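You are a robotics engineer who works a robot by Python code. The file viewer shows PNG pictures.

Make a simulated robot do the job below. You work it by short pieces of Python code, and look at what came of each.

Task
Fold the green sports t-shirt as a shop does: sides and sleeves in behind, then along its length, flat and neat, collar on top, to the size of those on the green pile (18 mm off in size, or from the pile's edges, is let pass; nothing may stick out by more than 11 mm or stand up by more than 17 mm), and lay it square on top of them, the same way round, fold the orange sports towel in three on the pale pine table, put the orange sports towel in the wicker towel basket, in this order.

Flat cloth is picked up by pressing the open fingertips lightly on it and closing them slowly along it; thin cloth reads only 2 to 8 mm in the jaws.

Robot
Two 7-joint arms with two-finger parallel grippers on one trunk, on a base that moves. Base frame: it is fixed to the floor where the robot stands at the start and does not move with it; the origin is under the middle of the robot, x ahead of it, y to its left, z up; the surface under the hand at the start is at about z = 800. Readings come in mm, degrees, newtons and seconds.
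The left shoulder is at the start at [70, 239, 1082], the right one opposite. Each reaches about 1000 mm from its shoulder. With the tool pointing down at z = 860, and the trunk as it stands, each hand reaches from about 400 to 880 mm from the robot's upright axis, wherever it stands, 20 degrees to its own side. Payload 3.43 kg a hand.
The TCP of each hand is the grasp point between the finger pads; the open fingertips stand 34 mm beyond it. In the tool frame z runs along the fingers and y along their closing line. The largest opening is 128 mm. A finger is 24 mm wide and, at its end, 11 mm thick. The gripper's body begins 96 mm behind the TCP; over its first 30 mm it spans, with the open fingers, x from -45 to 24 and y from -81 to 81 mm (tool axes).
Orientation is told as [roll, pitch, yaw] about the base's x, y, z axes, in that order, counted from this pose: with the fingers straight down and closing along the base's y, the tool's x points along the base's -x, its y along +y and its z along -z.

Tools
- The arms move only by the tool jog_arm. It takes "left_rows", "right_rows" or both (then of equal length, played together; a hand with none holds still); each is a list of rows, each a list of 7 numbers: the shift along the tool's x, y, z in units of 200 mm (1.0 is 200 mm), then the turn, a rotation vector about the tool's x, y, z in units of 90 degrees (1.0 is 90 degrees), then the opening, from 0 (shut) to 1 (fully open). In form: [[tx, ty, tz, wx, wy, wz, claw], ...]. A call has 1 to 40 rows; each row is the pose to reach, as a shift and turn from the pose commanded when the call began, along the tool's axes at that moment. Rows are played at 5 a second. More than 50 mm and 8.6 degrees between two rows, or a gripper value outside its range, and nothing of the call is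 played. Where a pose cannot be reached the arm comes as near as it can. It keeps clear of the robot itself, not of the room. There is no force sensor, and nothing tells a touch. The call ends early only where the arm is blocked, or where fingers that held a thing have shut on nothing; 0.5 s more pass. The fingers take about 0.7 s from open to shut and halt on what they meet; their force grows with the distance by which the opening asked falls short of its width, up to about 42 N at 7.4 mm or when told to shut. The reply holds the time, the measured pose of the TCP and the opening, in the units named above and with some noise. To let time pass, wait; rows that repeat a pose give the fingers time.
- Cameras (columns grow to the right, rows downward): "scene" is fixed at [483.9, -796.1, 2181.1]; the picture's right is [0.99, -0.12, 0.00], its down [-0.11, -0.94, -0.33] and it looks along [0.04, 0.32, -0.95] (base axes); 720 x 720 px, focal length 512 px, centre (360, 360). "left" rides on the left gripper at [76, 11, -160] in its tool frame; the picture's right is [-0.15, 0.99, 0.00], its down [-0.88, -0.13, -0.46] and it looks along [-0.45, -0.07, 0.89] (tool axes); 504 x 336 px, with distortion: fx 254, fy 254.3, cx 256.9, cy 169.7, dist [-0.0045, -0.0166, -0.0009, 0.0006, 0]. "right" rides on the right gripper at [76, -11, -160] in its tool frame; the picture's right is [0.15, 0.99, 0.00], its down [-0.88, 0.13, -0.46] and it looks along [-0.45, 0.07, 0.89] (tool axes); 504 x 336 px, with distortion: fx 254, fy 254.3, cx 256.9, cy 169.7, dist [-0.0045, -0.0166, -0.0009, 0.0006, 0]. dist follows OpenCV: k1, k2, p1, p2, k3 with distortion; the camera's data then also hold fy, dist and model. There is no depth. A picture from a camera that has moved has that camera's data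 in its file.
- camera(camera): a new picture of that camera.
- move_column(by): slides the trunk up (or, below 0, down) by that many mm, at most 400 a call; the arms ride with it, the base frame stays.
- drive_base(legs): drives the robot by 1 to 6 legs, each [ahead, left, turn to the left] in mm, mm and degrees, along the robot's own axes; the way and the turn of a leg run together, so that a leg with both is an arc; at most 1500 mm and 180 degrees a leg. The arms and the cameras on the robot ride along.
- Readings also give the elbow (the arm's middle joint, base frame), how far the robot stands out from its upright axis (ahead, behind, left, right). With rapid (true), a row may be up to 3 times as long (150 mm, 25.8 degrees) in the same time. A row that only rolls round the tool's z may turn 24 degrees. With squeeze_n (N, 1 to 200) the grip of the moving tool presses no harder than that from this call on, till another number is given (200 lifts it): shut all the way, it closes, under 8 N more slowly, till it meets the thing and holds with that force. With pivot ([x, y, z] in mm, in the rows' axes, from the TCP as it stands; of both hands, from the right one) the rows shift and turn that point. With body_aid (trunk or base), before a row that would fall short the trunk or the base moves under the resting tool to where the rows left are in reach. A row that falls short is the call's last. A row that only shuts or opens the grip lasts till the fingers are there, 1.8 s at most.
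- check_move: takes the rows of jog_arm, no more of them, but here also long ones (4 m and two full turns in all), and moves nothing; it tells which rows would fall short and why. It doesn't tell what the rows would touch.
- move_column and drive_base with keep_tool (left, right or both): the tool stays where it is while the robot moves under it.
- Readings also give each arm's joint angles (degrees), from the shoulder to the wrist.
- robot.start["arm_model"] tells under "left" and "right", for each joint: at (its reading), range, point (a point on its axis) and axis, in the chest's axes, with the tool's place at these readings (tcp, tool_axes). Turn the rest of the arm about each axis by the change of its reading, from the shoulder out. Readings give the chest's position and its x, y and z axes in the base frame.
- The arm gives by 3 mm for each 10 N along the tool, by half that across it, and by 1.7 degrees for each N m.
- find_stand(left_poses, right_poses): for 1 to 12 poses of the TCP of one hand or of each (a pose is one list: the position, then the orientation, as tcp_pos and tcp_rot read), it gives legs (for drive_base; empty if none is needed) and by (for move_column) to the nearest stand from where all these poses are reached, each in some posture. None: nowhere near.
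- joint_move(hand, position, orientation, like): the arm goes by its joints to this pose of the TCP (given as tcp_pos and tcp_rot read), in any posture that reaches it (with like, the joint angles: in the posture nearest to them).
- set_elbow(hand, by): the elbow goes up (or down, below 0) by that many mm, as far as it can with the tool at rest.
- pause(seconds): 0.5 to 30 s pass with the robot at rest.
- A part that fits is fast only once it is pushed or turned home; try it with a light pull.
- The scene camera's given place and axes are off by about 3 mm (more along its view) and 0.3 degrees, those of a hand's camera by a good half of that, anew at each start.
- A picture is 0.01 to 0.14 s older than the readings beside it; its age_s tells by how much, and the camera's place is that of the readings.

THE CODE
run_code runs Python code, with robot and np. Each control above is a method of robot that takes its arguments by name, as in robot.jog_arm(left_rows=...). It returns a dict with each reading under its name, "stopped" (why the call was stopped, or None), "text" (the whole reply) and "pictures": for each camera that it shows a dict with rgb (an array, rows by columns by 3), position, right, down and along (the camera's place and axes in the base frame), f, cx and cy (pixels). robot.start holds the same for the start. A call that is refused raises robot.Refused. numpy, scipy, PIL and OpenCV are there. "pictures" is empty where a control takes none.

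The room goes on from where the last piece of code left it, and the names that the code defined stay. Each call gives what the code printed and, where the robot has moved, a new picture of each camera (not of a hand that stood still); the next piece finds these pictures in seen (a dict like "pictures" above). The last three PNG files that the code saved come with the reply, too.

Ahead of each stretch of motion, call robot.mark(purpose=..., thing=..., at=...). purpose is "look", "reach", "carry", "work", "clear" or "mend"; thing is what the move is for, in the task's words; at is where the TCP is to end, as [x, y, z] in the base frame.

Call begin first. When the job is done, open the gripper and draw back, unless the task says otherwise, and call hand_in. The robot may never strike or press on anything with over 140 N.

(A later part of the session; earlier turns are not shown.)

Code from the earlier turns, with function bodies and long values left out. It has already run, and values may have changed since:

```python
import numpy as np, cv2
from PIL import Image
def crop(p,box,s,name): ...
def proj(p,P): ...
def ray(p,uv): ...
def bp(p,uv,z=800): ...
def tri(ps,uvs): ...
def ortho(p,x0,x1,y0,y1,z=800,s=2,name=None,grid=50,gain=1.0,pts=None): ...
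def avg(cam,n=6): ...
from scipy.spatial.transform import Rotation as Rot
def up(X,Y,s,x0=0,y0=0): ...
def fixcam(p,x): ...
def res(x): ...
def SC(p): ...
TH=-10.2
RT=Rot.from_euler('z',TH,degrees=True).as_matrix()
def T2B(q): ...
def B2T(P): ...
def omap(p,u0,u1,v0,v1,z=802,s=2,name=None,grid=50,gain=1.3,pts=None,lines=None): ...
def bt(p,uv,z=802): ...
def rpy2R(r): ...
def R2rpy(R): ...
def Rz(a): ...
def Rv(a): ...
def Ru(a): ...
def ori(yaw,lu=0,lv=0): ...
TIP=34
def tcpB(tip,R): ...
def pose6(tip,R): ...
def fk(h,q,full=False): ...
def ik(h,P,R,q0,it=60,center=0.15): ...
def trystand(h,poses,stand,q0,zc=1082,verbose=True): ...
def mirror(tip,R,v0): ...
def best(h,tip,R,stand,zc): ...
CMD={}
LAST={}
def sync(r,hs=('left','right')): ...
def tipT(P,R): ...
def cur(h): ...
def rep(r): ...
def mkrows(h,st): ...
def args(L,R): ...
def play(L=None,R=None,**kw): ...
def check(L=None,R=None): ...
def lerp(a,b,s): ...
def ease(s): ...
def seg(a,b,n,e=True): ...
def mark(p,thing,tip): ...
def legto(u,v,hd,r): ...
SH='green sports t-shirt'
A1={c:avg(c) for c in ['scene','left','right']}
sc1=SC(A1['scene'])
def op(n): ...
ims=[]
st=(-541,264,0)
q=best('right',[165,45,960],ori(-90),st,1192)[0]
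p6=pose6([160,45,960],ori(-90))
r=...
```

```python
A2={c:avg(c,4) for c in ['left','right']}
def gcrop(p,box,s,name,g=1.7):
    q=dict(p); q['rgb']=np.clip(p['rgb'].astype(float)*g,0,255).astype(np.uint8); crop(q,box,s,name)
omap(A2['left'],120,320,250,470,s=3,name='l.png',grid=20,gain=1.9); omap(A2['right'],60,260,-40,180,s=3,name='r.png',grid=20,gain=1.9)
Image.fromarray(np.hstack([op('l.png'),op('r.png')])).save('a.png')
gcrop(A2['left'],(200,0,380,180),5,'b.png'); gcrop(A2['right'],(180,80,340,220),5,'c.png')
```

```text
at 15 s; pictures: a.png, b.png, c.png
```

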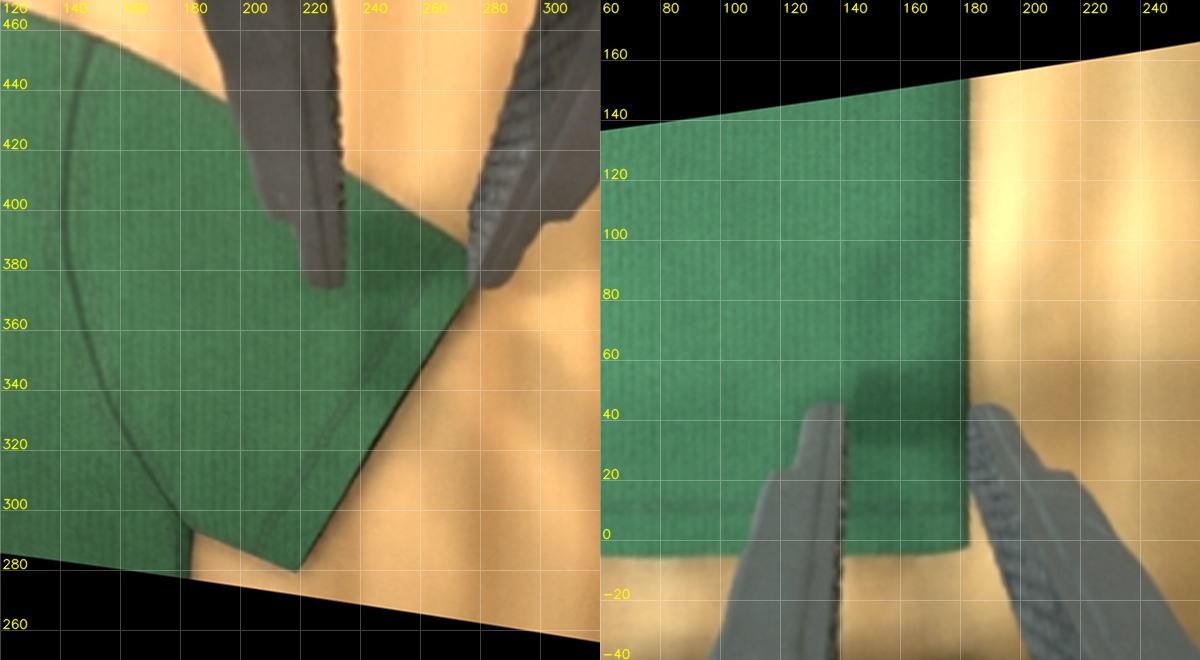

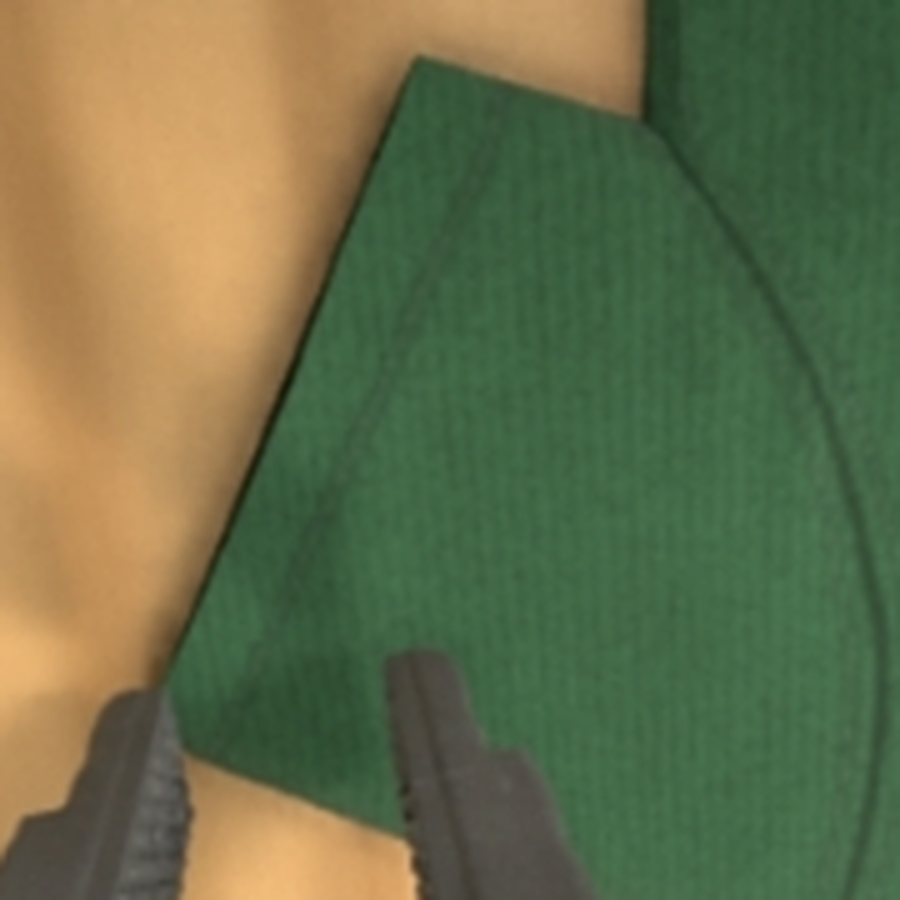

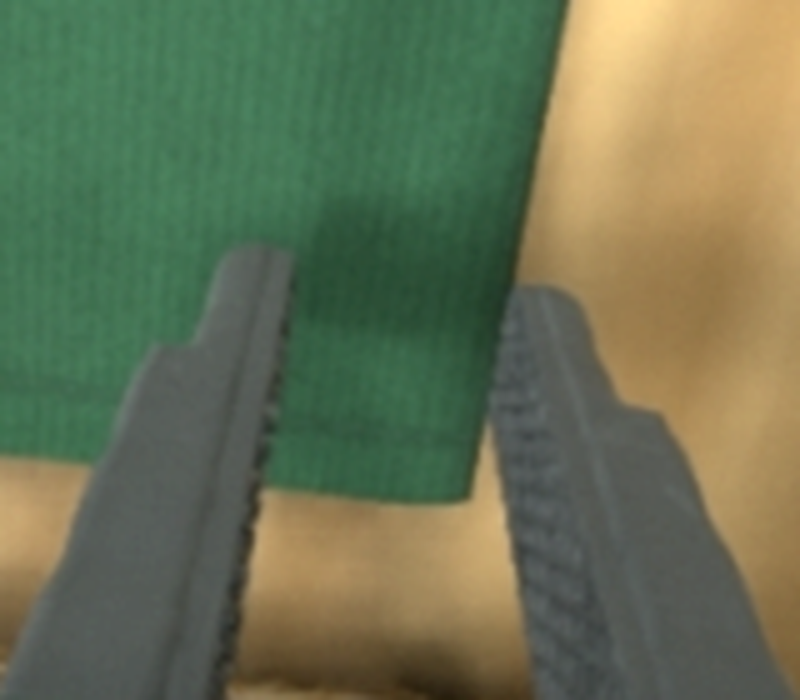

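```python
L=seg(cur('left'),([254,371,801.5],ori(90),34),5); Rr=seg(cur('right'),([160,45,801.5],ori(-90),34),5)
mark('reach',SH,[254,371,801]); r=play(L,Rr)
def hands(name='a.png',box=(160,70,360,230),s=4,g=1.7,hs=('left','right')):
    ims=[]
    for h in hs:
        p=robot.camera(camera=h)['pictures'][h]; gcrop(p,box,s,'t.png',g); ims.append(op('t.png'))
    import os; os.remove('t.png')
    Image.fromarray(np.hstack(ims)).save(name)
hands()
```

```text
t 16.8 base [-540.8  264. ] -0.1 chest z 1192.0
  left tip [253.1 371.4 803.1] cmd [254.  371.  801.5] rpy [ 0.   0.  89.7] gap 34.1 q [  86.    6. -108.   39.  -78.   75.  -58.]
  right tip [159.9  45.  802.7] cmd [160.   45.  801.5] rpy [ -0.1   0.1 -90.1] gap 34.1 q [  86.   31. -102.   77.  -90.   76.  -44.]
at 17 s; pictures: scene, right, left, a.png
```

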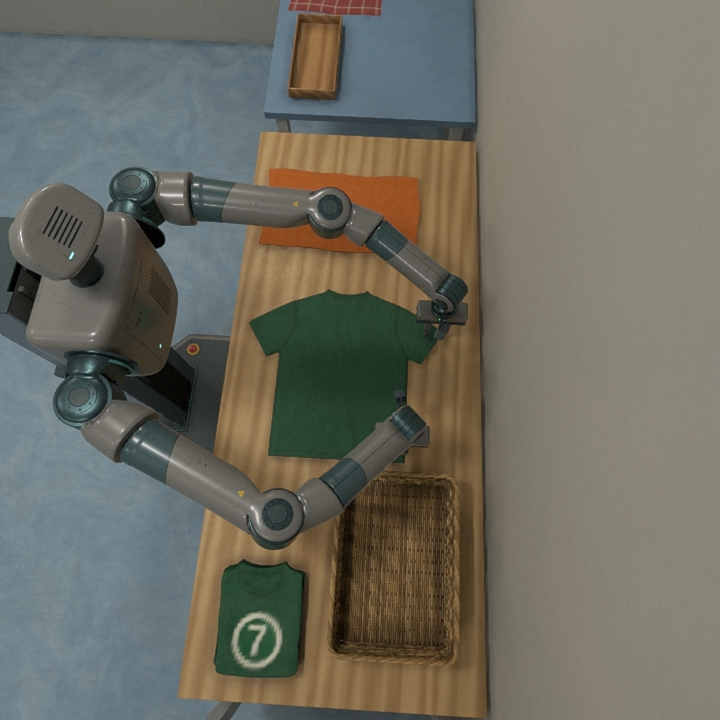

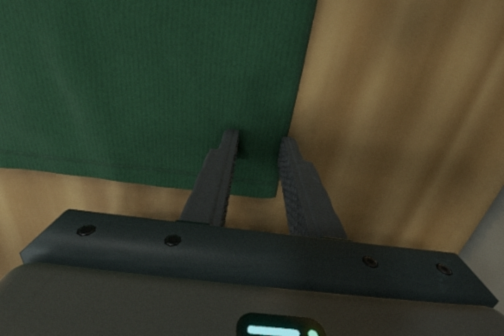

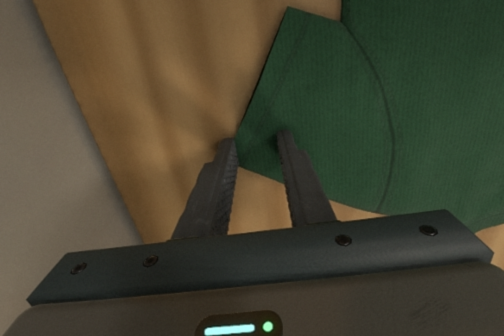

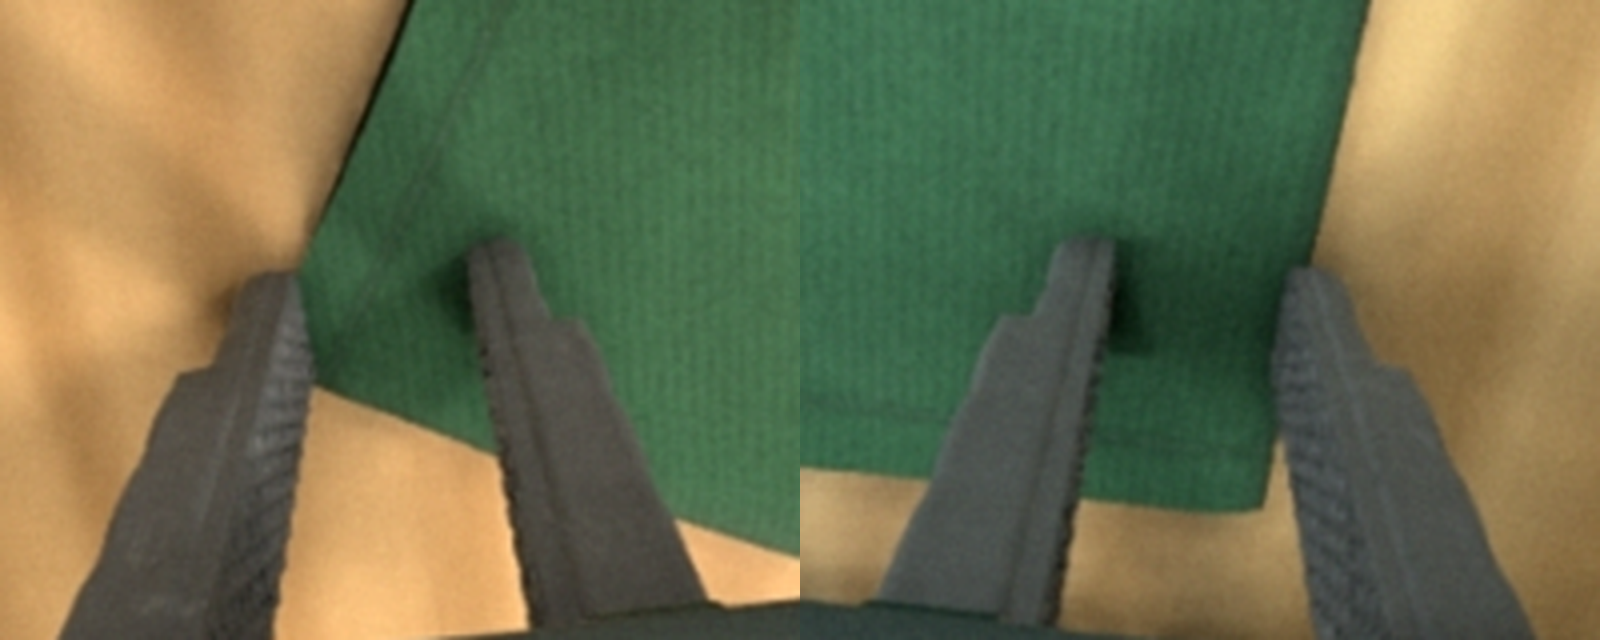

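```python
def closing(stt,d,gaps,z=None,keep=1.0):
    # d: unit direction (table axes) from the outer to the inner finger; the inner finger stays put
    tip,R,g0=stt; out=[]
    for g in gaps:
        t=np.array(tip,float)+np.array(d,float)*keep*(g0-max(g,5))/2
        if z is not None: t[2]=z
        out.append((t,R,g))
    return out
gaps=[34,29,24,19,14,8,0,0]
L=closing(cur('left'),[-1,0,0],gaps,800.3); Rr=closing(cur('right'),[-1,0,0],gaps,800.5)
mark('work',SH,L[-1][0]); r=play(L,Rr); hands()
```

```text
t 18.7 base [-540.8  264. ] -0.1 chest z 1191.9
  left tip [238.6 371.8 802.5] cmd [239.5 371.  800.3] rpy [-0.1 -0.2 89.8] gap 2.6 q [  87.    9. -108.   47.  -79.   74.  -53.]
  right tip [146.3  45.6 802.7] cmd [145.5  45.  800.5] rpy [ -0.1   0.3 -90.1] gap 3.5 q [  86.   32. -102.   81.  -91.   76.  -42.]
at 19 s; pictures: scene, right, left, a.png
```

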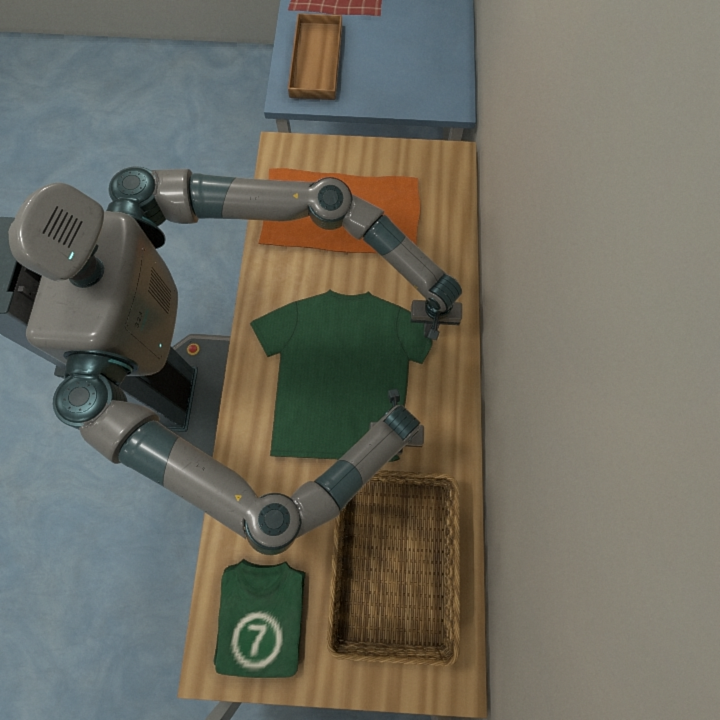

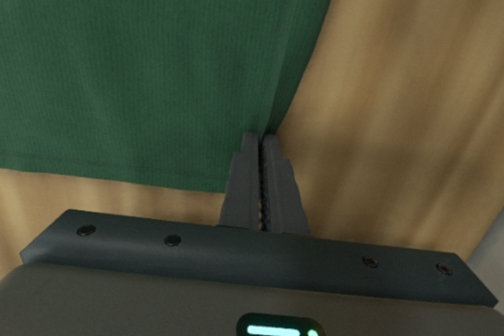

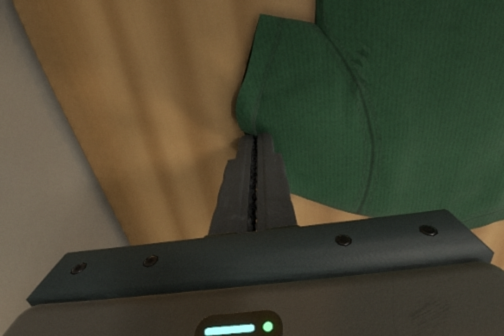

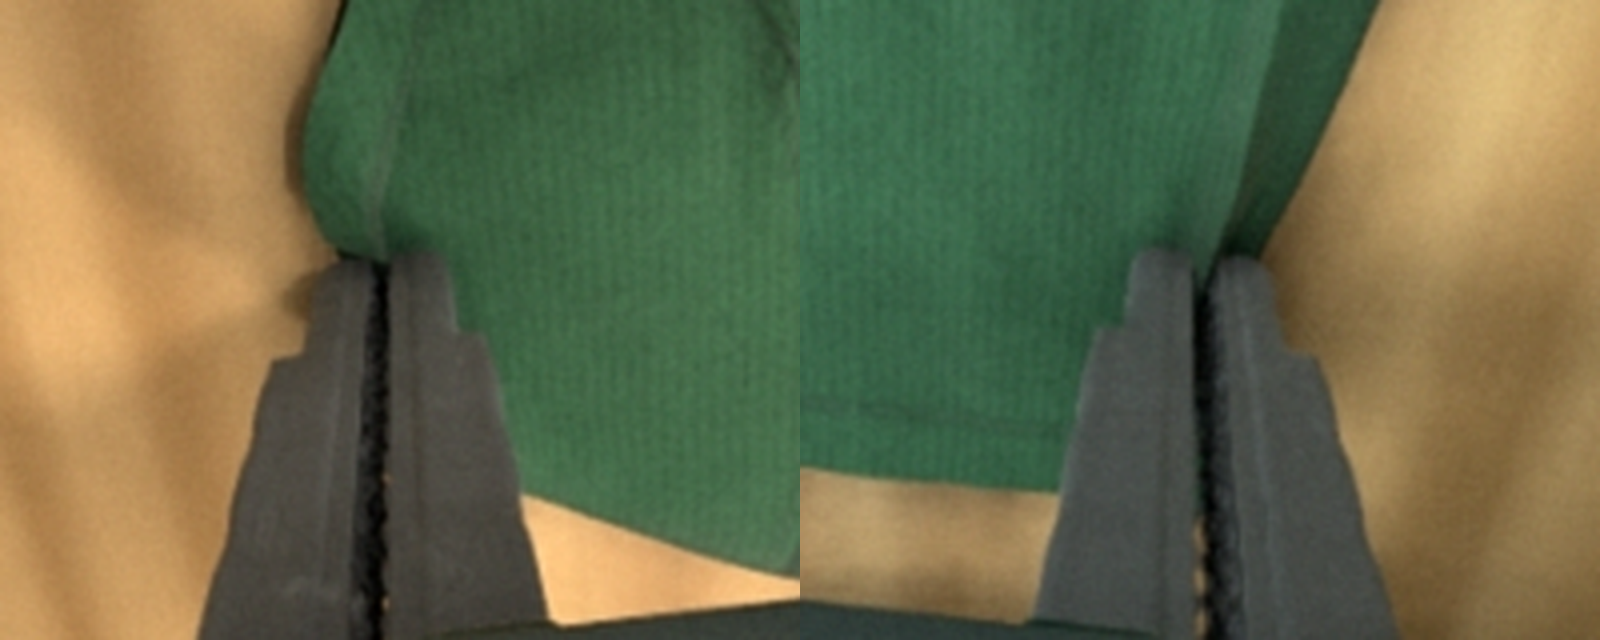

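```python
def scene(n=4): return SC(avg('scene',n))
s_=scene(); omap(s_,-320,320,-40,540,z=805,s=2,name='a.png',grid=20,gain=1.5)
def gmask(im):
    f=im.astype(float)+1; return (f[...,1]/f[...,0]>1.12)&(f[...,1]/f[...,2]>1.08)
def edges(p,vs,z=805,u0=-330,u1=330):
    im=omap(p,u0,u1,-600,560,z=z,s=2,grid=0); m=gmask(im)
    for v in vs:
        row=m[int((560-v)*2)]; i=np.where(row)[0]
        if len(i): print('v',v,'u',u0+i[0]/2,u0+i[-1]/2,'w',(i[-1]-i[0])/2)
edges(sc1,[20,100,200,280,378]); edges(s_,[20,100,200,280,378])
```

```text
v 20 u -180.5 179.5 w 360.0
v 100 u -180.5 180.0 w 360.5
v 200 u -180.5 180.5 w 361.0
v 280 u -181.0 181.0 w 362.0
v 378 u -277.0 277.0 w 554.0
v 20 u -174.5 27.0 w 201.5
v 100 u -175.0 211.0 w 386.0
v 200 u -176.0 180.5 w 356.5
v 280 u -215.5 184.0 w 399.5
v 378 u -272.5 229.0 w 501.5
at 19 s; pictures: a.png
```

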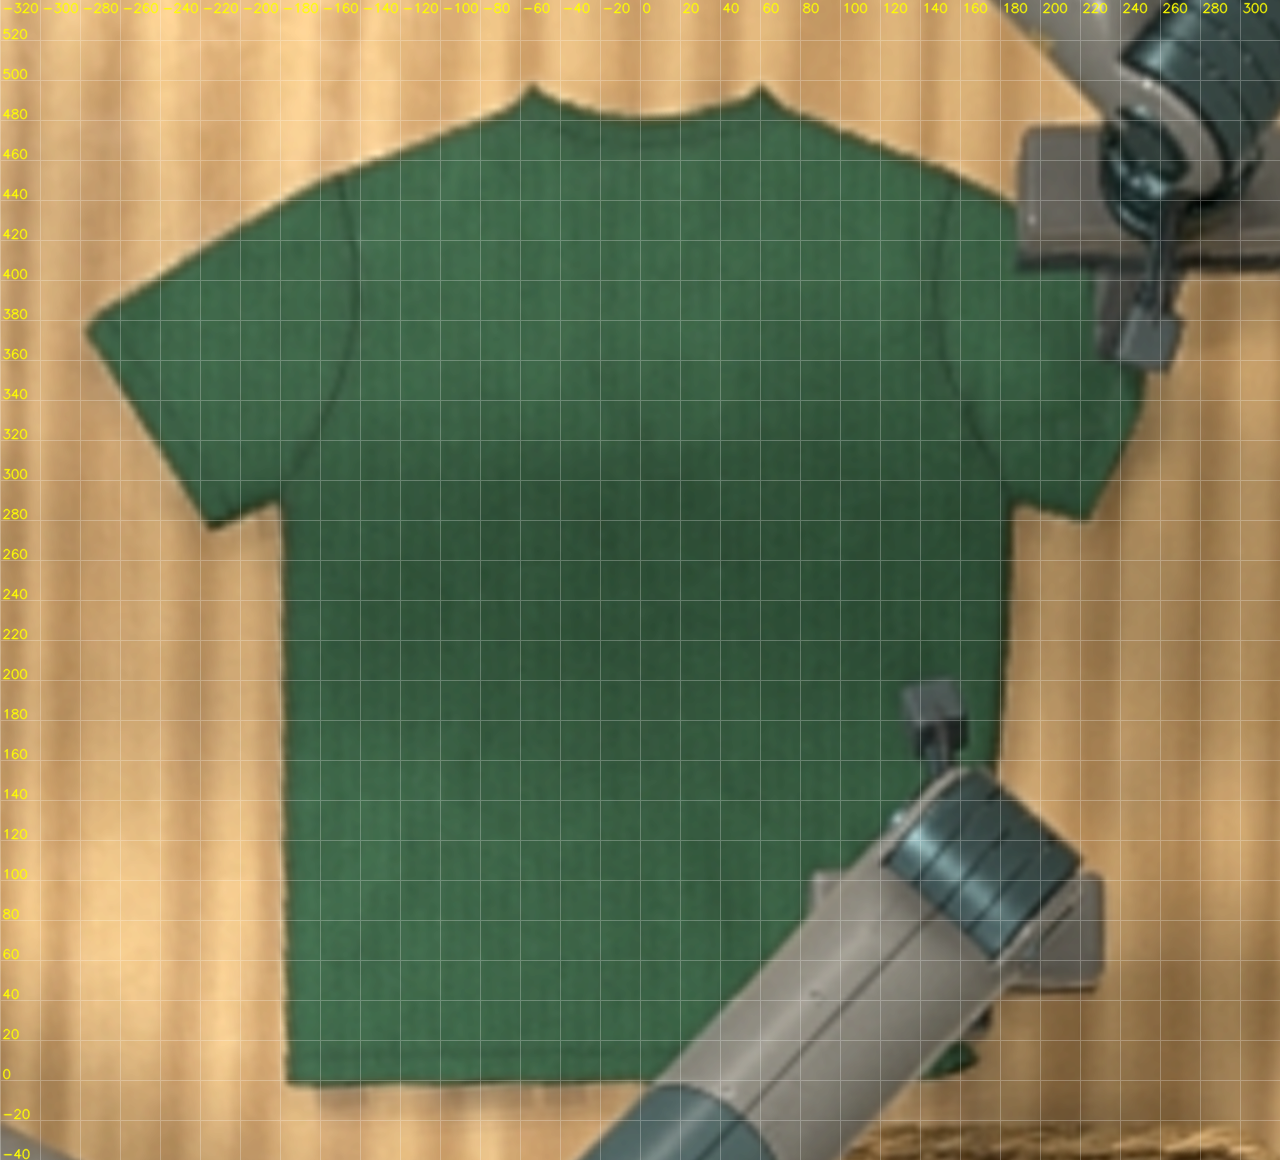

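```python
def arc(s0,end,h,lean,phis,yaw,axis='u'):
    a=np.array(s0[0],float); b=np.array(end,float); out=[]
    for ph in phis:
        s=(1-np.cos(np.radians(ph)))/2
        t=a*(1-s)+b*s; t[2]+=h*np.sin(np.radians(ph))
        l=lean*ph/180
        out.append((t,ori(yaw,l,0) if axis=='u' else ori(yaw,0,l),0))
    return out
phis=[6,15,26,38,50,62,74,86,98,110,122,133,143,152,160,167,173,177,180]
s0L=([239,371,802.5],None,0); s0R=([146,45,802.5],None,0)
FL=arc(s0L,[-32,371,814],112,-35,phis,90); FR=arc(s0R,[62,45,814],40,-35,phis,-90)
check(FL,FR)
mark('work',SH,FL[-1][0]); r=play(FL[:12],FR[:12]); 
omap(scene(),-320,320,-40,540,z=805,s=2,name='a.png',grid=20,gain=1.5);
```

```text
every row is in reach
t 22.1 base [-540.8  264. ] -0.1 chest z 1192.6
  left tip [  9.5 371.3 895.3] cmd [ 11.1 371.  894.1] rpy [-25.6   0.3  89.8] gap 2.6 q [ 106.   28. -118.  130. -120.   72.   20.]
  right tip [ 74.7  45.3 841.3] cmd [ 75.4  45.  841.4] rpy [ 25.6   0.  -90. ] gap 3.5 q [  89.   46. -106.  121. -126.   71.   -6.]
at 22 s; pictures: scene, right, left, a.png
```

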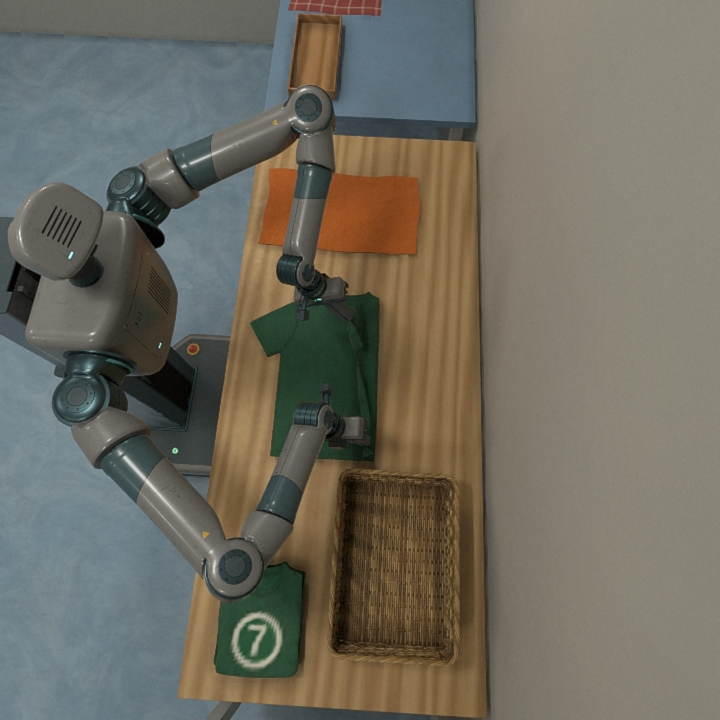

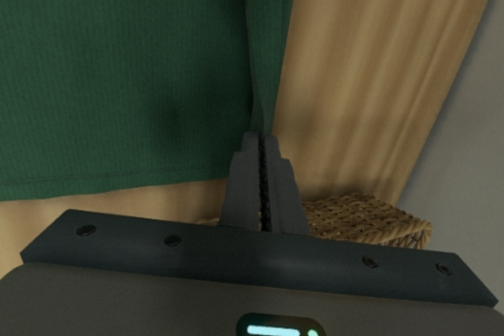

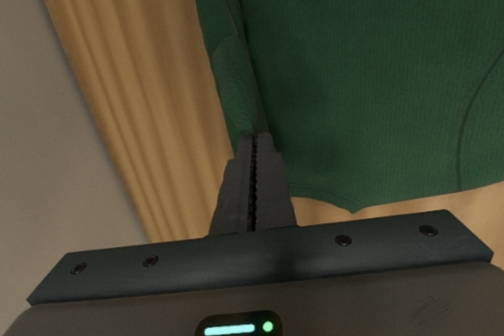

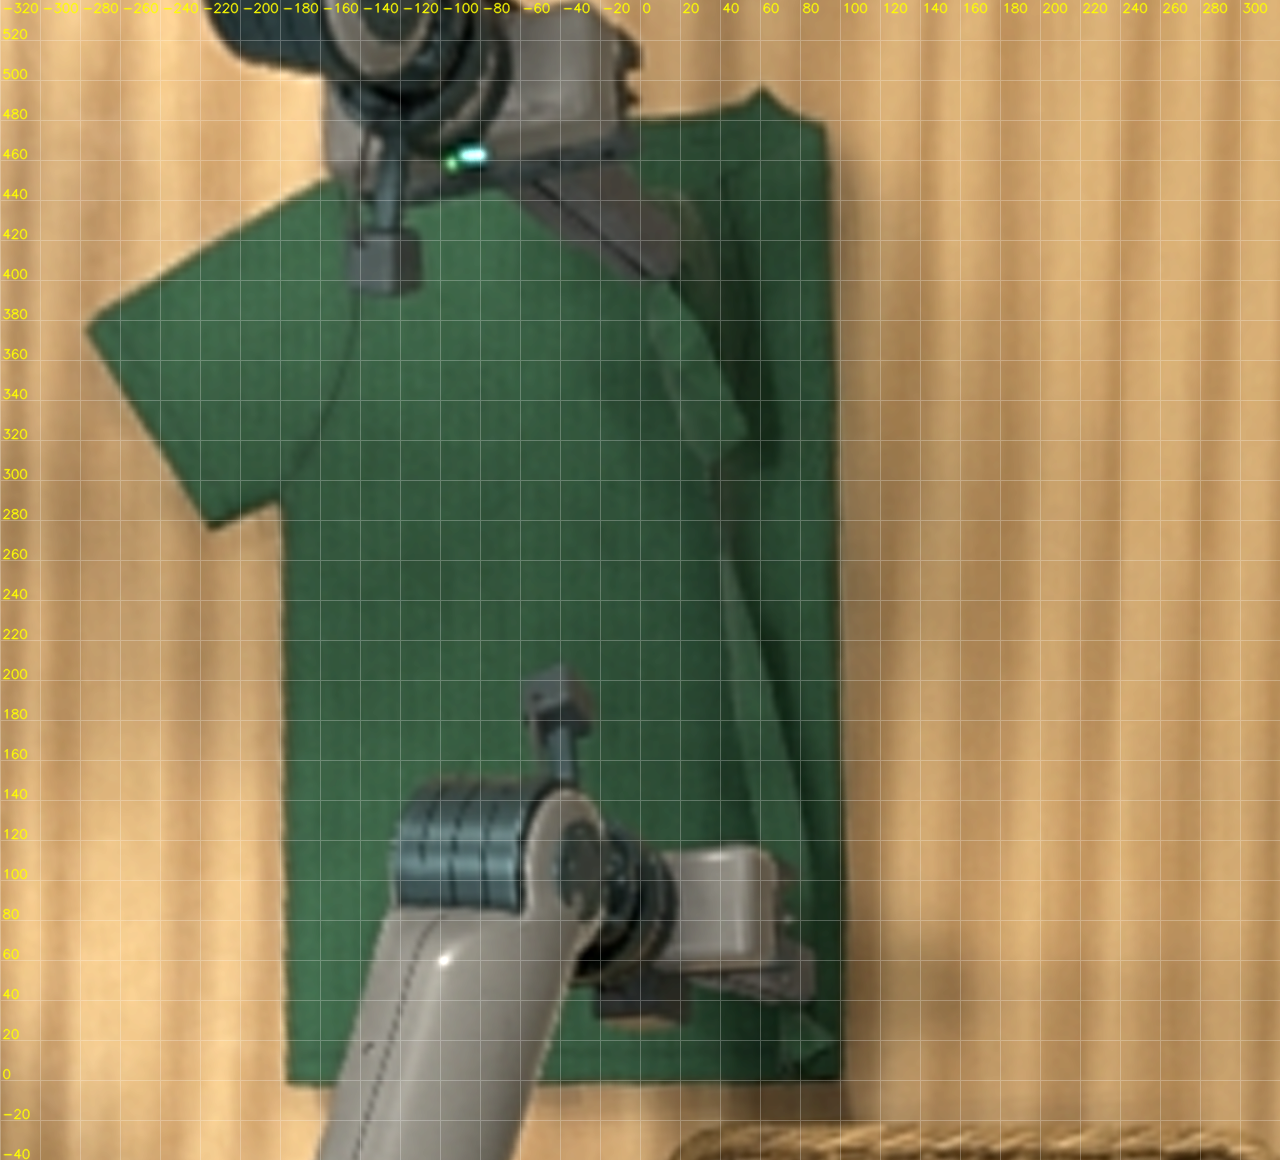

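```python
FL=arc(s0L,[-37,371,814],112,-35,phis,90); FR=arc(s0R,[60,45,814],40,-35,phis,-90)
r=play(FL[12:],FR[12:]); 
omap(scene(),-320,320,-40,540,z=805,s=2,name='b.png',grid=20,gain=1.5); hands(box=(150,0,370,220),s=3.5)
```

```text
t 24.7 base [-540.8  264. ] -0.1 chest z 1191.4
  left tip [-38.1 370.9 814.9] cmd [-37. 371. 814.] rpy [-35.    0.2  89.9] gap 2.5 q [  93.   23. -126.  138. -146.   86.   38.]
  right tip [ 59.8  44.8 814.1] cmd [ 60.  45. 814.] rpy [ 34.9   0.1 -90. ] gap 3.5 q [  82.   48. -108.  127. -146.   73.    3.]
at 25 s; pictures: scene, right, left, b.png, a.png
```

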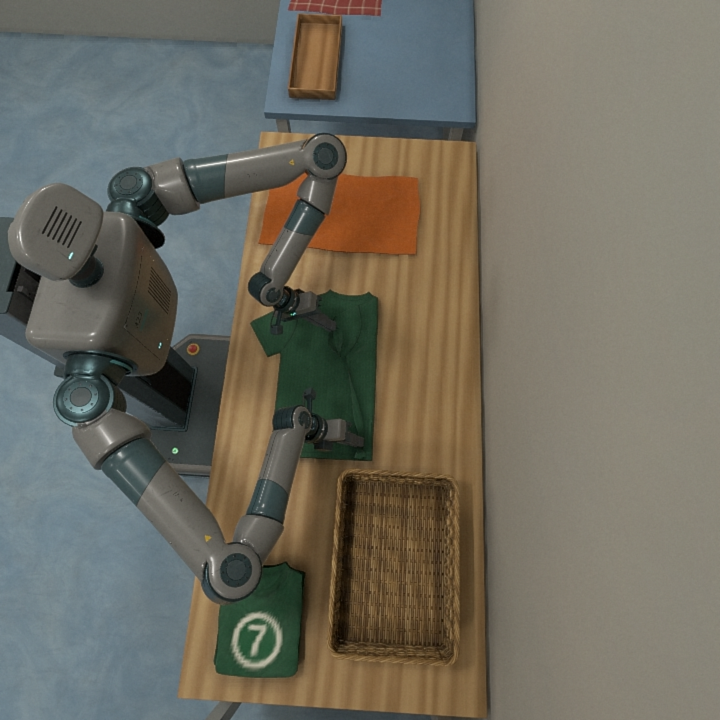

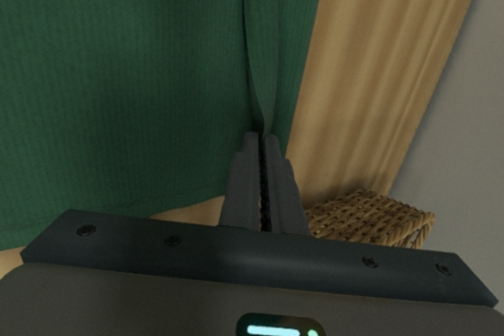

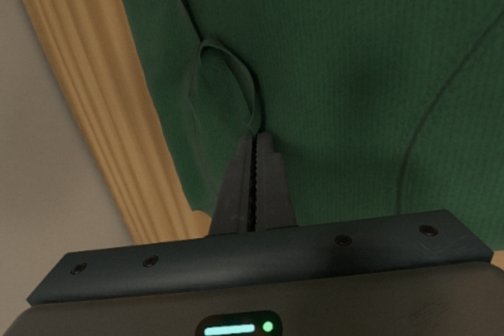

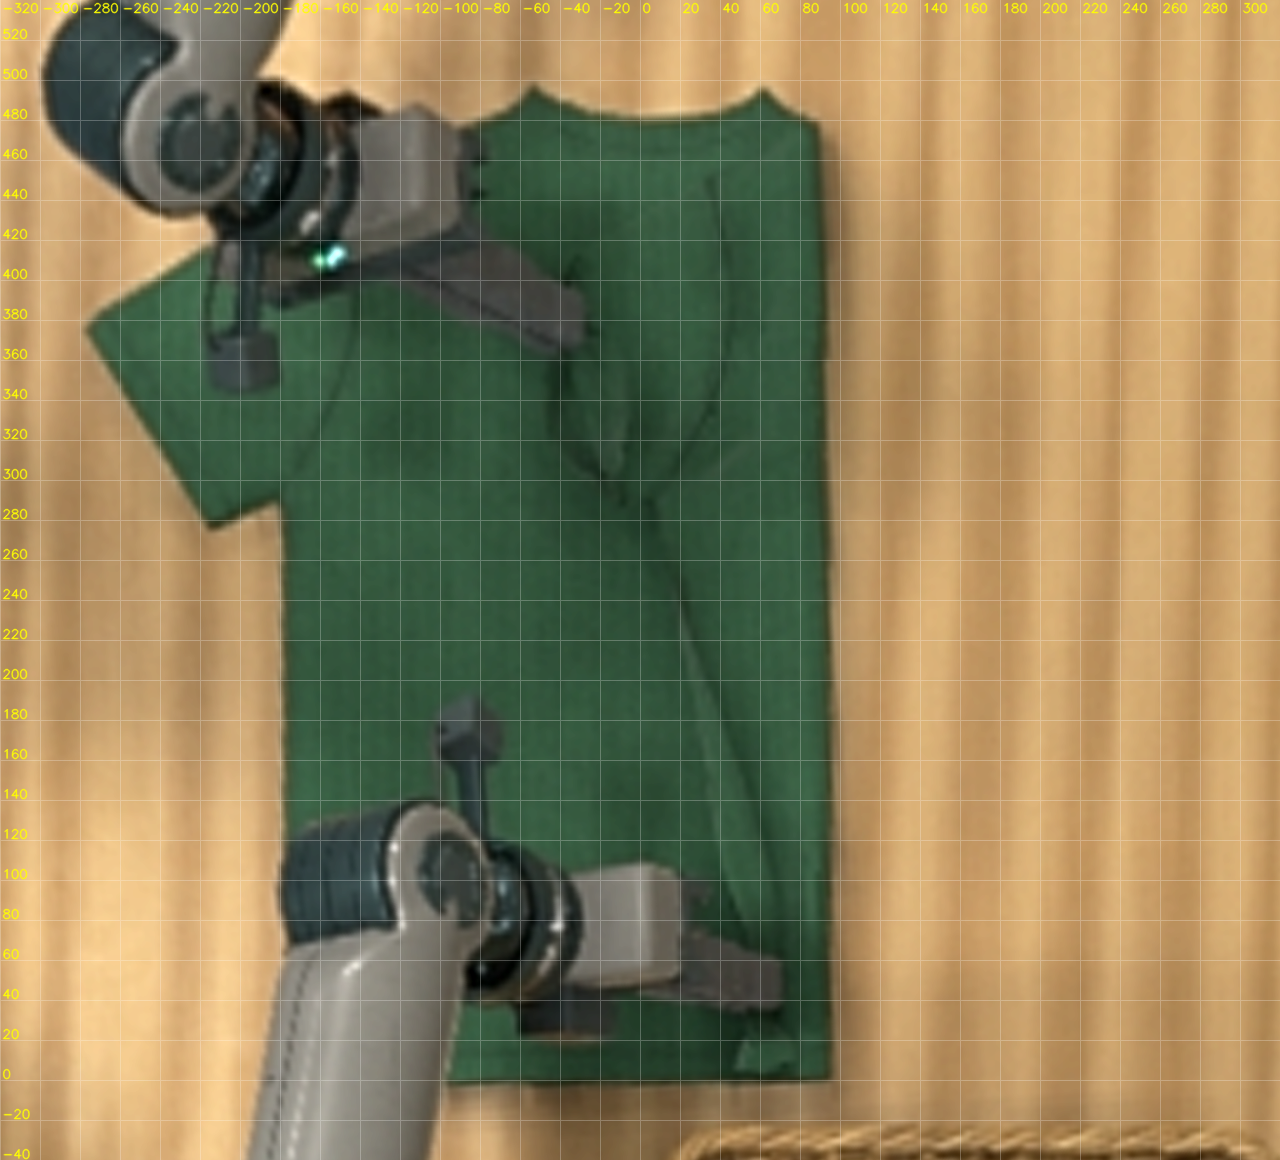

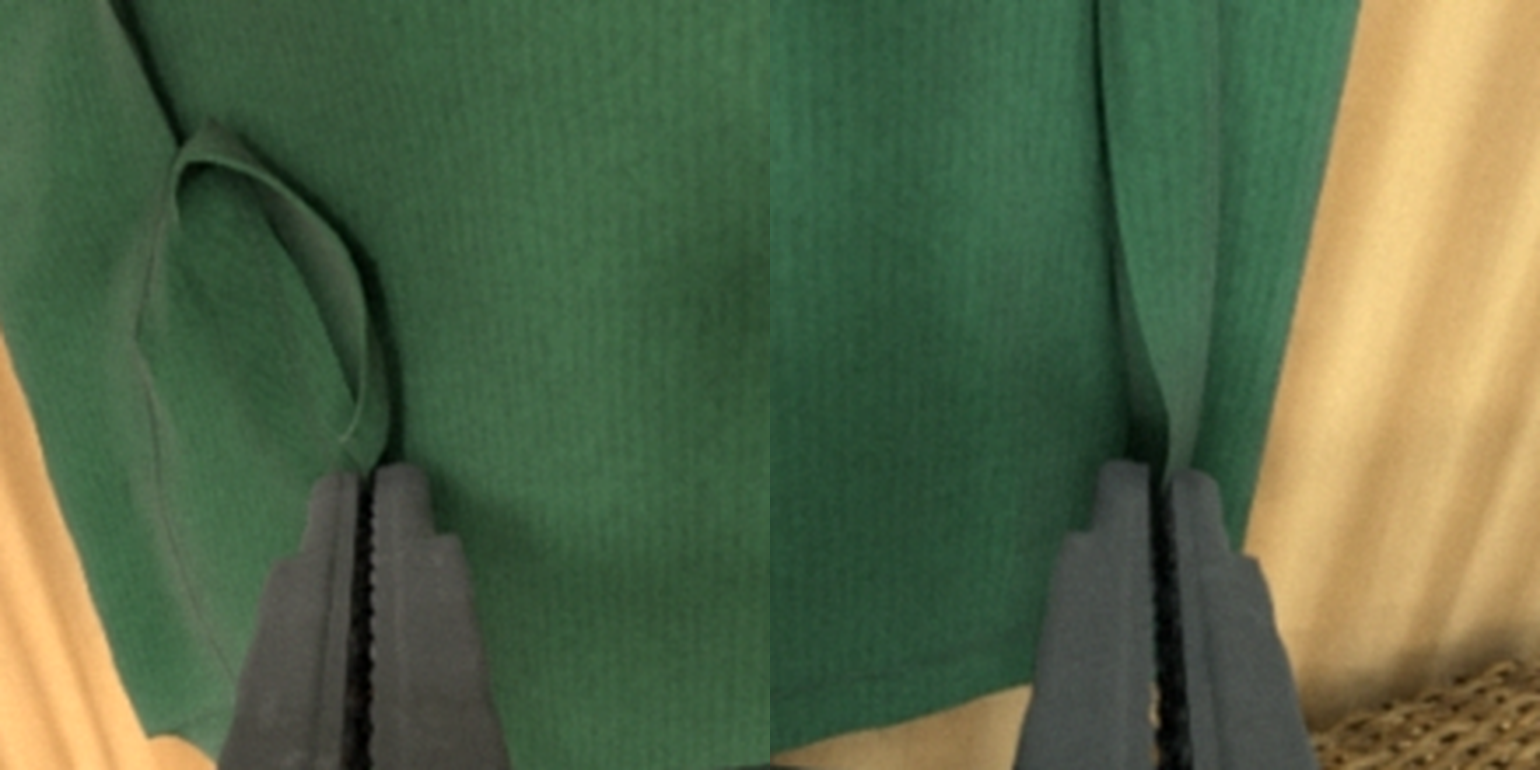

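```python
def rel(stt,steps):
    tip,R,g=stt; return [(np.array(tip,float)+np.array(d,float),R,gg) for d,gg in steps]
steps=[([0,0,3],0),([-4,0,6],12),([-9,0,9],24),([-15,0,11],36)]
L=rel(cur('left'),steps); Rr=rel(cur('right'),steps)
mark('clear',SH,L[-1][0]); r=play(L,Rr)
omap(scene(),-220,200,-40,540,z=805,s=2,name='b.png',grid=20,gain=1.5); hands(box=(150,0,370,220),s=3.5)
```

```text
t 25.8 base [-540.8  264. ] -0.1 chest z 1191.5
  left tip [-52.5 371.4 825.6] cmd [-52. 371. 825.] rpy [-34.9   0.2  89.9] gap 35.5 q [  93.   22. -126.  141. -145.   88.   40.]
  right tip [ 45.7  44.8 824.8] cmd [ 45.  45. 825.] rpy [ 34.8   0.1 -90. ] gap 35.8 q [  83.   48. -108.  130. -145.   75.    4.]
at 26 s; pictures: scene, right, left, b.png, a.png
```

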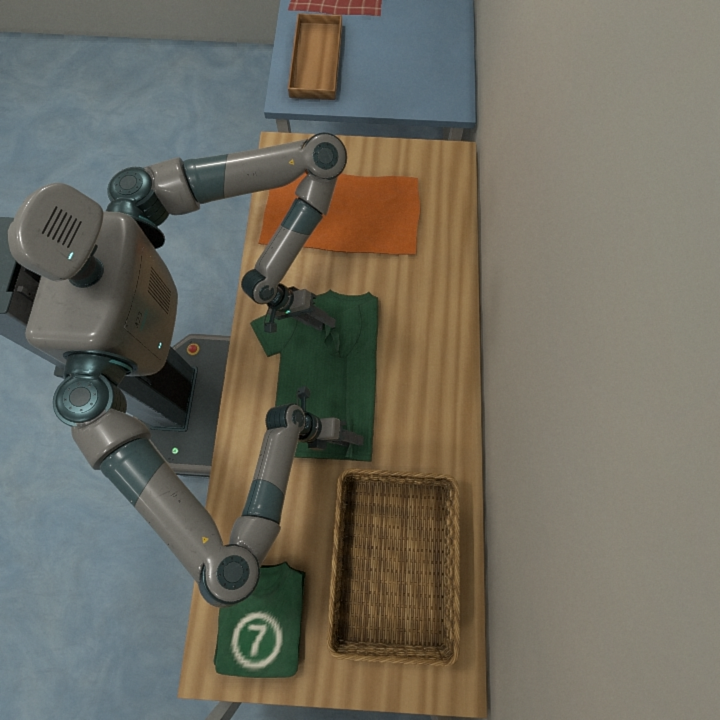

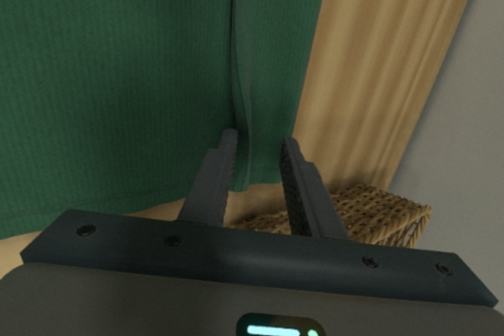

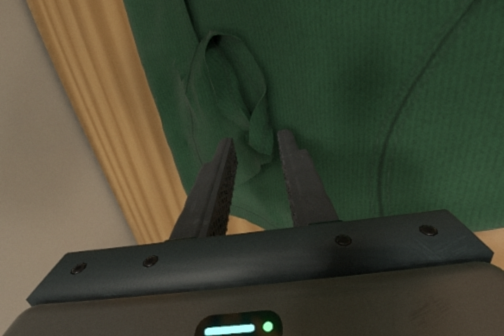

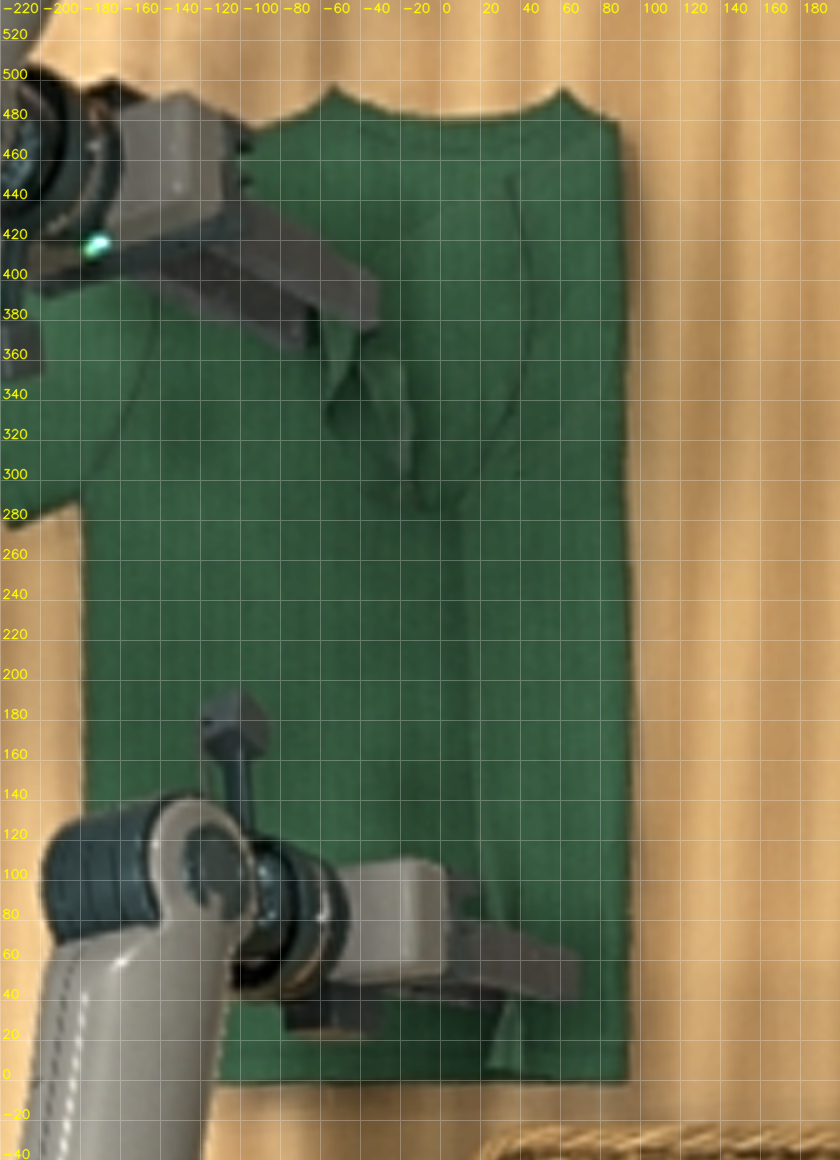

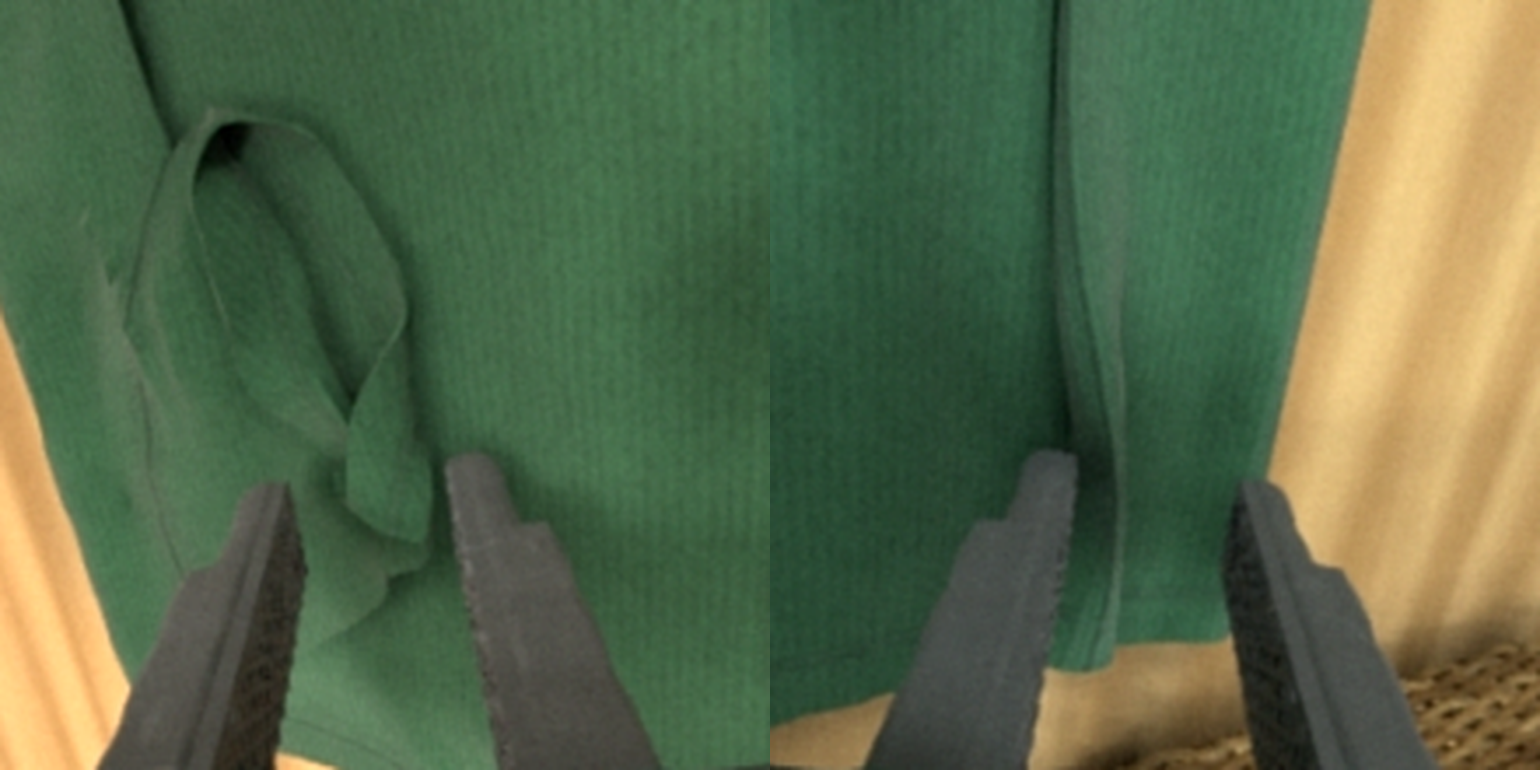

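```python
def byfinger(pad,lean,yaw,g,side):
    # pad: tip of the finger on side (+1: +u, -1: -u)
    return (np.array(pad,float)-side*g/2*(Rv(lean)@[1,0,0]),ori(yaw,lean),g)
le=[-28,-21,-14,-7,0,0,0,0,0,0,0]
zs=[829,823,818,815,814,813,812,812,816,830,850]
uL=[-34,-33,-35,-42,-54,-68,-82,-96,-110,-122,-130]
uR=[59,57,54,48,38,26,14,2,-10,-22,-30]
L=[byfinger([u,371,z],l,90,36,1) for u,z,l in zip(uL,zs,le)]
Rr=[byfinger([u,45,z],l,-90,36,1) for u,z,l in zip(uR,zs,le)]
check(L,Rr)
mark('work',SH,L[-1][0]); r=play(L,Rr)
omap(scene(),-320,200,-40,540,z=805,s=2,name='b.png',grid=20,gain=1.5); hands(box=(0,0,504,220),s=1.6)
```

```text
every row is in reach
t 29.0 base [-540.8  264. ] -0.1 chest z 1193.0
  left tip [-149.2  371.7  850.6] cmd [-148.  371.  850.] rpy [-0.1  0.  89.8] gap 35.5 q [ 102.   27. -118.  137. -100.   66.   19.]
  right tip [-48.3  44.8 849.4] cmd [-48.  45. 850.] rpy [  0.3   0.2 -89.9] gap 35.8 q [  92.   47. -106.  123.  -97.   77.  -14.]
at 29 s; pictures: scene, right, left, b.png, a.png
```

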